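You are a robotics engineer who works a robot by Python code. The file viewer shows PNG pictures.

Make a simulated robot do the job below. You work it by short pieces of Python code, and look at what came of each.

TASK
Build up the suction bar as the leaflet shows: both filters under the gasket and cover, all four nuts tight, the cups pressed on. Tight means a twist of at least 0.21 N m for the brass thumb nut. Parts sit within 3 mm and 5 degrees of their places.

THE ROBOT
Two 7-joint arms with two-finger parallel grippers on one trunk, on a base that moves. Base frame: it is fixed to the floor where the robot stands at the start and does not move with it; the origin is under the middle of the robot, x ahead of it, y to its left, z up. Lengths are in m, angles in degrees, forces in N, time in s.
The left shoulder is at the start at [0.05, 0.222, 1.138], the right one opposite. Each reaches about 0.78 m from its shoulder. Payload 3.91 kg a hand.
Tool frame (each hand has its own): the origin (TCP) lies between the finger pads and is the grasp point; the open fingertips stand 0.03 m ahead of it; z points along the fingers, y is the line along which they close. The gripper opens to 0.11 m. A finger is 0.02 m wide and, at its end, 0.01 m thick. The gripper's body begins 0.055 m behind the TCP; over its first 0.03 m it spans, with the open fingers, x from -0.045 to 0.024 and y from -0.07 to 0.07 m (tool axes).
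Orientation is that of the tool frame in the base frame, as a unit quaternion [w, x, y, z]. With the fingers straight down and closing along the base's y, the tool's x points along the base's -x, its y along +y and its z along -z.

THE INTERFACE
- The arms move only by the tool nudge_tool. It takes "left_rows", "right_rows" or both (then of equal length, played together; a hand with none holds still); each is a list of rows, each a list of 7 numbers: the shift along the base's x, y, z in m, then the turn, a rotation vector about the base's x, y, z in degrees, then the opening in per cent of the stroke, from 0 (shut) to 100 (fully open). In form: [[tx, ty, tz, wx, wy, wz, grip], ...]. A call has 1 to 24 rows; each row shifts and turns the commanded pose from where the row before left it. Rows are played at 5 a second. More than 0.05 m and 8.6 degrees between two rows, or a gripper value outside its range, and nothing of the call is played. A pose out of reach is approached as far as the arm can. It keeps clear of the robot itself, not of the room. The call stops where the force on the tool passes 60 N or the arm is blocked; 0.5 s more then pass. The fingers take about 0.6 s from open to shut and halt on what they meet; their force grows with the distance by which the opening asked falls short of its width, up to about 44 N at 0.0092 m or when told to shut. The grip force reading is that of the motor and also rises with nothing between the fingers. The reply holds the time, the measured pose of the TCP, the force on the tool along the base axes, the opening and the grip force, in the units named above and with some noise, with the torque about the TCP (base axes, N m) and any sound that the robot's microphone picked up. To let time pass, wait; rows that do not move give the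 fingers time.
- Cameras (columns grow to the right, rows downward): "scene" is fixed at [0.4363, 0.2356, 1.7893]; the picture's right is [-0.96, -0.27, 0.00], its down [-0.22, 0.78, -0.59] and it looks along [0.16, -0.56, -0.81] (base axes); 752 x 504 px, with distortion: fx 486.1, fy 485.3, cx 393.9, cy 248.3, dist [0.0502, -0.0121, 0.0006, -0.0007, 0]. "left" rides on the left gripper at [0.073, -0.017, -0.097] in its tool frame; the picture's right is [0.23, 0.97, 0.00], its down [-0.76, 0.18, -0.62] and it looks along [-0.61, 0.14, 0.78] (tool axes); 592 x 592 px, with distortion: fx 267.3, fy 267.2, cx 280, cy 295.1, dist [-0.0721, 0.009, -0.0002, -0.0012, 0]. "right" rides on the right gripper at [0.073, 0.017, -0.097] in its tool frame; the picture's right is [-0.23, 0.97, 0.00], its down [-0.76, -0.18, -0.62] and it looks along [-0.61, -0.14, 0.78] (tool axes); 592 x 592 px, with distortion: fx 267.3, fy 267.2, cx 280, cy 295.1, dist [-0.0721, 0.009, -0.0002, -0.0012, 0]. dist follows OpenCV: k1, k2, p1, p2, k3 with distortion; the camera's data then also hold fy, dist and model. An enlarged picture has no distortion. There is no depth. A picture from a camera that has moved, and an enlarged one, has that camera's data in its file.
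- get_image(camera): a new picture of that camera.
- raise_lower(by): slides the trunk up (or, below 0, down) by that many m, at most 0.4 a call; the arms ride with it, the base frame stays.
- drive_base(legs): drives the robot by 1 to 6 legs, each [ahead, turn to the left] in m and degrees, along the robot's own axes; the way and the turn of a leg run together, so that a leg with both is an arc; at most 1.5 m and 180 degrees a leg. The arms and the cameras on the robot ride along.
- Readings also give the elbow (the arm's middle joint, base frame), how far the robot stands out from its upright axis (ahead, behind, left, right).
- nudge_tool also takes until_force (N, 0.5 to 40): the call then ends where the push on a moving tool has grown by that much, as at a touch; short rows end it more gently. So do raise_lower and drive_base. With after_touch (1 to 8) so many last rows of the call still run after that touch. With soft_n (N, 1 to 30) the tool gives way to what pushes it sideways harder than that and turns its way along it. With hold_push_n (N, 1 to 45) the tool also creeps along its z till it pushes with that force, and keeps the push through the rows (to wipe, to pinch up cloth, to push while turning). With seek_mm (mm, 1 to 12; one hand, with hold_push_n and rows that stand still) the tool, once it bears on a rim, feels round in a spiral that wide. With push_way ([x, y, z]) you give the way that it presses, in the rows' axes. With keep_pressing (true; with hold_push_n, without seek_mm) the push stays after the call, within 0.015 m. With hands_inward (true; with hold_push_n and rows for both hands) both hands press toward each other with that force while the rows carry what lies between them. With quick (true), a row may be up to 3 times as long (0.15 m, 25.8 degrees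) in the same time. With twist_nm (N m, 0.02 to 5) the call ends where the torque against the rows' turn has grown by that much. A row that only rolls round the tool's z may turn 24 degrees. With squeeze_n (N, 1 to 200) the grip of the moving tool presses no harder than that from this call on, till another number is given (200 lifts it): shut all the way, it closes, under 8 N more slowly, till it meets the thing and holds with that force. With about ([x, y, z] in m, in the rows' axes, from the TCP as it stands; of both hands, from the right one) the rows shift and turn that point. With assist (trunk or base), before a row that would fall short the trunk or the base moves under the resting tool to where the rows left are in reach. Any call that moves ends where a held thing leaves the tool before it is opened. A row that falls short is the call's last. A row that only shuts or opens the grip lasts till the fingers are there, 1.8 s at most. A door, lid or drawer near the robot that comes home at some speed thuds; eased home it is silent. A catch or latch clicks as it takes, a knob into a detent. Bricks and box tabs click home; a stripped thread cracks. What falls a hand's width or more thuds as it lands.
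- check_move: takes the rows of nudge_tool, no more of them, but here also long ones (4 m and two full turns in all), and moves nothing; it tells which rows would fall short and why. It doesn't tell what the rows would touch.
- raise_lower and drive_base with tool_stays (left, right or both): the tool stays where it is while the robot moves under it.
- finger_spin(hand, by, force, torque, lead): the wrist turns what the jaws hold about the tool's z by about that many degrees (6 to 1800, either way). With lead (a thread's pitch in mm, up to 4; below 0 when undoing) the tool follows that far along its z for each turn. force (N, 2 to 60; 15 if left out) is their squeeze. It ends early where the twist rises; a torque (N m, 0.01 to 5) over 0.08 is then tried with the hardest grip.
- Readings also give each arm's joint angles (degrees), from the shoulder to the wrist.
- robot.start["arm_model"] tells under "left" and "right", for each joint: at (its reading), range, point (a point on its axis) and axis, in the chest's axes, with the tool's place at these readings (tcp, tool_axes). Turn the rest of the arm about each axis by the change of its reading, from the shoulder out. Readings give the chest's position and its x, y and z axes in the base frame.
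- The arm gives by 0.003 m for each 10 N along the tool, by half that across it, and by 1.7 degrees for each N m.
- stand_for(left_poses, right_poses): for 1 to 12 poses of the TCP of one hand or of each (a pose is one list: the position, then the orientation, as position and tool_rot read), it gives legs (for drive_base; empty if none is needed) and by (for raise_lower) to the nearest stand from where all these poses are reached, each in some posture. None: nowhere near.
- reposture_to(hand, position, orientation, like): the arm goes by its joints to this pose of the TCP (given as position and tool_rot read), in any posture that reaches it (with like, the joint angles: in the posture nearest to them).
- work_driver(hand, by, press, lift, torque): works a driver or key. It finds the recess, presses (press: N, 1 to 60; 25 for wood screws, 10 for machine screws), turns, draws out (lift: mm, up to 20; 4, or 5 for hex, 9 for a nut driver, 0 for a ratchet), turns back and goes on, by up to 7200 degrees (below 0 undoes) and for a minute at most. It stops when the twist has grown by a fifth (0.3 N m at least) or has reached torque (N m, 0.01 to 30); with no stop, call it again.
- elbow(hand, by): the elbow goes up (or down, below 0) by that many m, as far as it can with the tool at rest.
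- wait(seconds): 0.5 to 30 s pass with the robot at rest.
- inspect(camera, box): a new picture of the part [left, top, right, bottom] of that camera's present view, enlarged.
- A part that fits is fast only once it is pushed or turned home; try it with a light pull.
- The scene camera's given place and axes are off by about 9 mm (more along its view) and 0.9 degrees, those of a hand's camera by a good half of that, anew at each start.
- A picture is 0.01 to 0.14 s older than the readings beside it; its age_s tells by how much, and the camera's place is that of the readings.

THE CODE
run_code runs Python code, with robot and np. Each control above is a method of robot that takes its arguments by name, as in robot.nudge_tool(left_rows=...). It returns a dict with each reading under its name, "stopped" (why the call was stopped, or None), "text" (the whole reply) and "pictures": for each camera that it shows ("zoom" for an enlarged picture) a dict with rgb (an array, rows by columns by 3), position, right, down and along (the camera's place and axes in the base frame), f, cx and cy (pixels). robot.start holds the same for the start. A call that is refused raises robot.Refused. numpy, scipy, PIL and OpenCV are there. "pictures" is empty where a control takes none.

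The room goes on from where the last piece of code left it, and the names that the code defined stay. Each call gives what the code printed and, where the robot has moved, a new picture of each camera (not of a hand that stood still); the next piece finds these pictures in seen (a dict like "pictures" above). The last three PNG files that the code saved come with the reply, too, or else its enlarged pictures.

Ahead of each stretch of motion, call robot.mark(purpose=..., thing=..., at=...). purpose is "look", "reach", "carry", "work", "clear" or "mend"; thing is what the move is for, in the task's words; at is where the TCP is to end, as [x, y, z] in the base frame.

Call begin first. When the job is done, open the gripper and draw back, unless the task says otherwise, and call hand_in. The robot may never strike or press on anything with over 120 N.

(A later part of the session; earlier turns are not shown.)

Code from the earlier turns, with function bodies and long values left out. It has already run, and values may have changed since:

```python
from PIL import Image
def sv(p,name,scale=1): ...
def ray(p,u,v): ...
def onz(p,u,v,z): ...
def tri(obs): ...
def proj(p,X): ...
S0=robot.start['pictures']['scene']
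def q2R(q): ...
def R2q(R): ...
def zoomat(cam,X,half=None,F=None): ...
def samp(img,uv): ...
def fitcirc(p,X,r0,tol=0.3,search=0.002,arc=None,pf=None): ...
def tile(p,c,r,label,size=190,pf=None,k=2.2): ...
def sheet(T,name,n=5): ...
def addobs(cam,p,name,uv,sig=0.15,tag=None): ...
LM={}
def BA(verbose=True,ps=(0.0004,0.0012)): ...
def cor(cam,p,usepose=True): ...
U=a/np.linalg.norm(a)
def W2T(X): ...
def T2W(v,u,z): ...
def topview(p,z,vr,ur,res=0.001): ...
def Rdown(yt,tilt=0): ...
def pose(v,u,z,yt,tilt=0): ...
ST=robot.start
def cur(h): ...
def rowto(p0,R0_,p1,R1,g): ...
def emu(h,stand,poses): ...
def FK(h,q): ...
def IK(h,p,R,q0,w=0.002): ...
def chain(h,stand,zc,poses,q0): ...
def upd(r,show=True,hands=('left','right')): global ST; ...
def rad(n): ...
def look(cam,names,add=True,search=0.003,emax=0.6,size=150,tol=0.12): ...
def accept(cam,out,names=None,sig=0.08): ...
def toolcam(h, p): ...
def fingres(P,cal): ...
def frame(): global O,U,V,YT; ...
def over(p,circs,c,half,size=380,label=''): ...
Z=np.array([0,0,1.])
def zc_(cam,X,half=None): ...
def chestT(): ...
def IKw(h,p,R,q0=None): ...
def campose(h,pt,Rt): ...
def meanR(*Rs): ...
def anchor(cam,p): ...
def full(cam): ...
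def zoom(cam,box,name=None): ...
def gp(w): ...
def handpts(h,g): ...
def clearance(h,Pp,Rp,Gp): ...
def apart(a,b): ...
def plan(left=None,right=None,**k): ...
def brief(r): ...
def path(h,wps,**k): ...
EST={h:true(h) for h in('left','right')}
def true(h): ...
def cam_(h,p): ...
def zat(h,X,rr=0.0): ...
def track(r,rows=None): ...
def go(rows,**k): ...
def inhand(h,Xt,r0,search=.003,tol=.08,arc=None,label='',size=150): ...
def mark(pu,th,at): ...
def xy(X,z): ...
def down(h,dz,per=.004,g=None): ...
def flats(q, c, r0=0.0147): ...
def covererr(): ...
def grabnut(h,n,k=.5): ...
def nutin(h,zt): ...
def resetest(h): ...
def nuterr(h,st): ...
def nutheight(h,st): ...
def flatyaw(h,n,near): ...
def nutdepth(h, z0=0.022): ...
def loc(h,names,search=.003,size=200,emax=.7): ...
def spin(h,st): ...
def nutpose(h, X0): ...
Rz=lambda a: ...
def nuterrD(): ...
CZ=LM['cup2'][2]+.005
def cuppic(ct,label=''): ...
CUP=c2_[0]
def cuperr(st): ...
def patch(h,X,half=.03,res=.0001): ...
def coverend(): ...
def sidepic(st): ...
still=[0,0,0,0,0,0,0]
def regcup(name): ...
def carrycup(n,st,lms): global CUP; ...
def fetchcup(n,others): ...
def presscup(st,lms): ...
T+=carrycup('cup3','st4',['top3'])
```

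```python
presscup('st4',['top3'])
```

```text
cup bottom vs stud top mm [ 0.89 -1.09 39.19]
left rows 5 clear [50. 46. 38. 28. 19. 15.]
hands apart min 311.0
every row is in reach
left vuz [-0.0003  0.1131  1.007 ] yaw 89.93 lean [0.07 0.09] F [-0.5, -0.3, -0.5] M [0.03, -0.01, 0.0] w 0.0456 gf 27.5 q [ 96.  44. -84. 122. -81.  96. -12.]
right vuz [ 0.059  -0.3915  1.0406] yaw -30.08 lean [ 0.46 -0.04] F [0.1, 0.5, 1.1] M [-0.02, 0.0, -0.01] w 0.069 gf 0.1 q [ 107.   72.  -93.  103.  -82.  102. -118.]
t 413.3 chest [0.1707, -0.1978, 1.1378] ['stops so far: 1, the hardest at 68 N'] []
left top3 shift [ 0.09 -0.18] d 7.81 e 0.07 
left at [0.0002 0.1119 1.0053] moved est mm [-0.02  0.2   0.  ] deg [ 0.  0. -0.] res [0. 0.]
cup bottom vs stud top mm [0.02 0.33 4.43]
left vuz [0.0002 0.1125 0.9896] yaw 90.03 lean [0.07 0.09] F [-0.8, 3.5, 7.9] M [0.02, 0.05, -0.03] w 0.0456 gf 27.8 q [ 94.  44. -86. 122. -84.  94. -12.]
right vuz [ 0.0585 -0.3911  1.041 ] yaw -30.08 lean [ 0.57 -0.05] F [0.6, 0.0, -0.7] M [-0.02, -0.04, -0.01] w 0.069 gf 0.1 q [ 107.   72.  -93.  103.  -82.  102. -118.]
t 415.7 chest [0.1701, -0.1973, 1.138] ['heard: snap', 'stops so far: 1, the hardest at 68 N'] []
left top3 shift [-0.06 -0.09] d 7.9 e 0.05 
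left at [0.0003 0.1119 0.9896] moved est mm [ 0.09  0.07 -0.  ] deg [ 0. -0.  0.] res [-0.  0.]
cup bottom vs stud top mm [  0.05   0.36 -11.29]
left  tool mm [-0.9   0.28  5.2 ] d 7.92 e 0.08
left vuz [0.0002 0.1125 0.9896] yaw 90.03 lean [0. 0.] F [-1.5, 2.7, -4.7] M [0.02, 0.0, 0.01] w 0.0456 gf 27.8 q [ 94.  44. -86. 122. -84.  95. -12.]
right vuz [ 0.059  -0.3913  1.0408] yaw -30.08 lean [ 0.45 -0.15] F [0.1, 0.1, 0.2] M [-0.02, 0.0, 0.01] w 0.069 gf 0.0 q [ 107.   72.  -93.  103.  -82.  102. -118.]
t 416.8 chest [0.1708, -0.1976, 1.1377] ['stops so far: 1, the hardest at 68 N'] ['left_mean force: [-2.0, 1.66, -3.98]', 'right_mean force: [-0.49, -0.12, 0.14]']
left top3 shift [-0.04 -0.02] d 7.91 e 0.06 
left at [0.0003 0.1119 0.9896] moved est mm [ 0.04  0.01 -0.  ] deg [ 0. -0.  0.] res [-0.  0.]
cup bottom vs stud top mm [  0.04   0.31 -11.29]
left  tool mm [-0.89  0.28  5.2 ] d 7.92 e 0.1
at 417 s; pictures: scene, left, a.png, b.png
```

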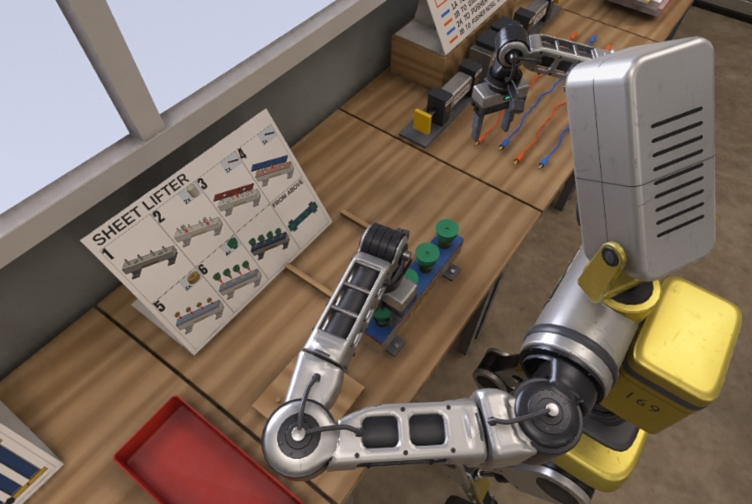

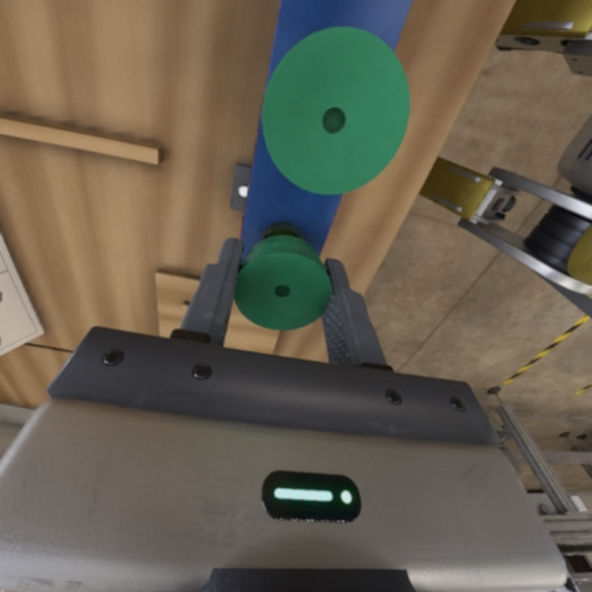

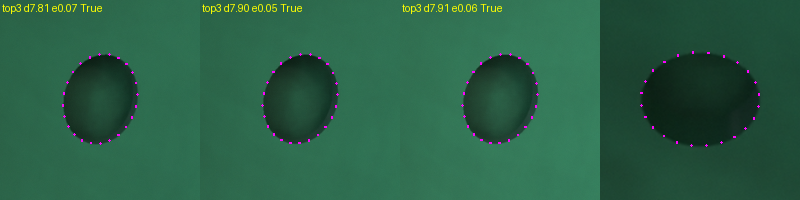

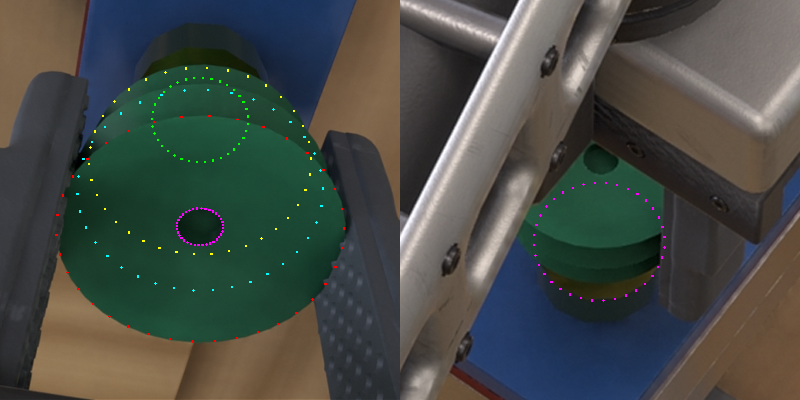

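```python
pl=EST['left'][0]; end=T2W(.03,.30,1.06); mark('clear','cup',end)
go({'left_rows':[[0,0,-.0013,0,0,0,gp(.064)]]}); EST['left']=(pl,cur('left')[1])
rows=plan(left=[(xy(pl,1.04)+.02*U,None,None),(end,None,100)],step=.033)
if plan.ok: go(rows)
regcup('top4')
T,o=look('scene',['top1','top2','top3','top4'],search=.003,size=180)
for n in o:
    q,qc,c,r,e=o[n]; c2,r2,e2=fitcirc(qc,c+.004*Z,.024,tol=.05,search=.002); print(n,'rim vs hole mm',np.round((c2-c)[:2]*1000,2),round(r2*2000,1))
sheet(T,'a.png'); z=zoom('scene',[330,200,510,370],'b.png')
Fn=full('scene'); Image.fromarray(np.hstack([S0['rgb'][:,60:650],Fn['rgb'][:,60:650]])).save('c.png')
```

```text
left vuz [0.003  0.1135 0.9897] yaw 90.03 lean [0.07 0.09] F [1.2, 0.6, -0.5] M [0.01, 0.01, -0.01] w 0.0636 gf 0.0 q [ 94.  44. -86. 122. -84.  95. -12.]
right vuz [ 0.059  -0.3915  1.0406] yaw -30.08 lean [ 0.46 -0.04] F [0.3, 0.4, -0.3] M [0.02, -0.01, -0.04] w 0.069 gf 0.0 q [ 107.   72.  -93.  103.  -82.  102. -118.]
t 417.6 chest [0.1706, -0.1978, 1.1379] ['stops so far: 1, the hardest at 68 N'] []
left rows 9 clear [ 30.  41.  63.  80. 166. 170. 122. 126. 129. 130.]
hands apart min 312.0
every row is in reach
left vuz [0.0311 0.2999 1.0585] yaw 89.93 lean [-0.07 -0.09] F [0.5, -0.6, 0.2] M [-0.02, 0.0, 0.0] w 0.11 gf 0.0 q [ 99.  70. -79. 110. -80. 107. -48.]
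right vuz [ 0.059  -0.3915  1.0407] yaw -30.08 lean [ 0.46 -0.04] F [-0.4, -0.2, 0.2] M [0.02, -0.02, 0.04] w 0.069 gf 0.2 q [ 107.   72.  -93.  103.  -82.  102. -118.]
t 419.8 chest [0.1707, -0.1977, 1.1375] ['stops so far: 1, the hardest at 68 N'] []
scene top1 shift mm [-0.1 -0.1] d 7.79 e 0.14
scene top2 shift mm [-0.1 -0. ] d 7.81 e 0.17
scene top3 shift mm [-0.   0.1] d 7.82 e 0.13
scene top4 shift mm [-0.   0.2] d 7.84 e 0.11
top1 rim vs hole mm [-0.01  0.04] 47.9
top2 rim vs hole mm [-0.04 -0.01] 48.0
top3 rim vs hole mm [-0.01 -0.04] 48.0
top4 rim vs hole mm [-0.   -0.05] 48.0
at 420 s; pictures: scene, left, a.png, b.png, c.png
```

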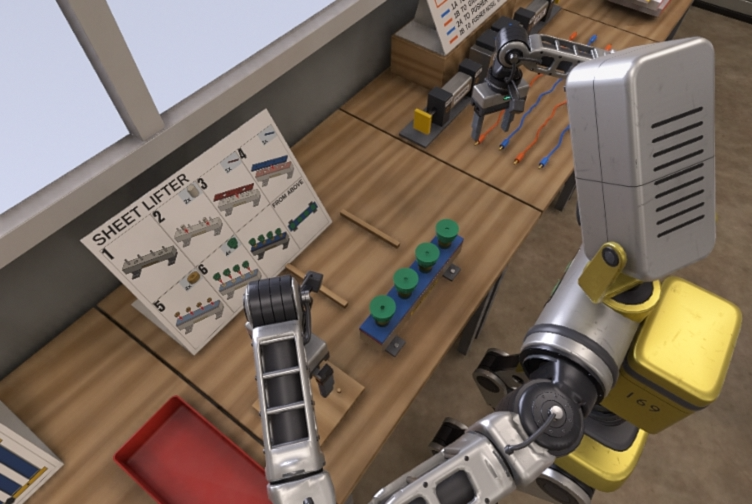

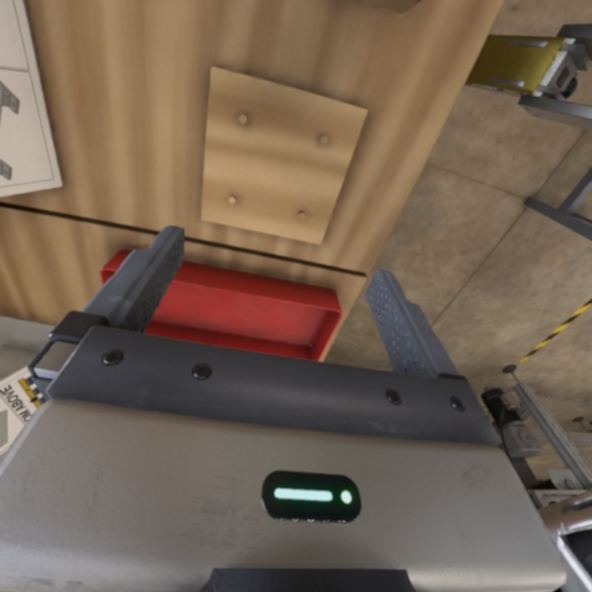

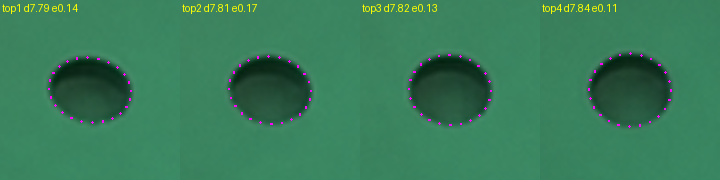

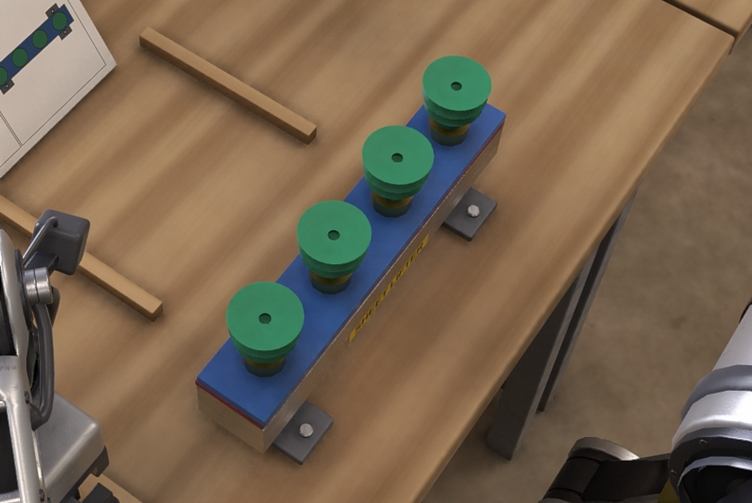

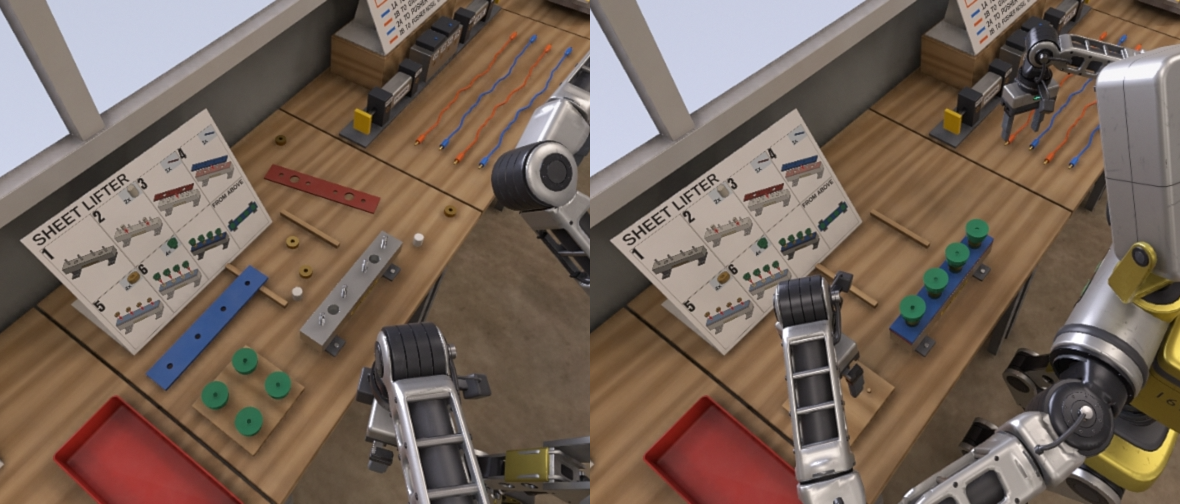

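Request:
hand_in()

```text
Handed in.
```

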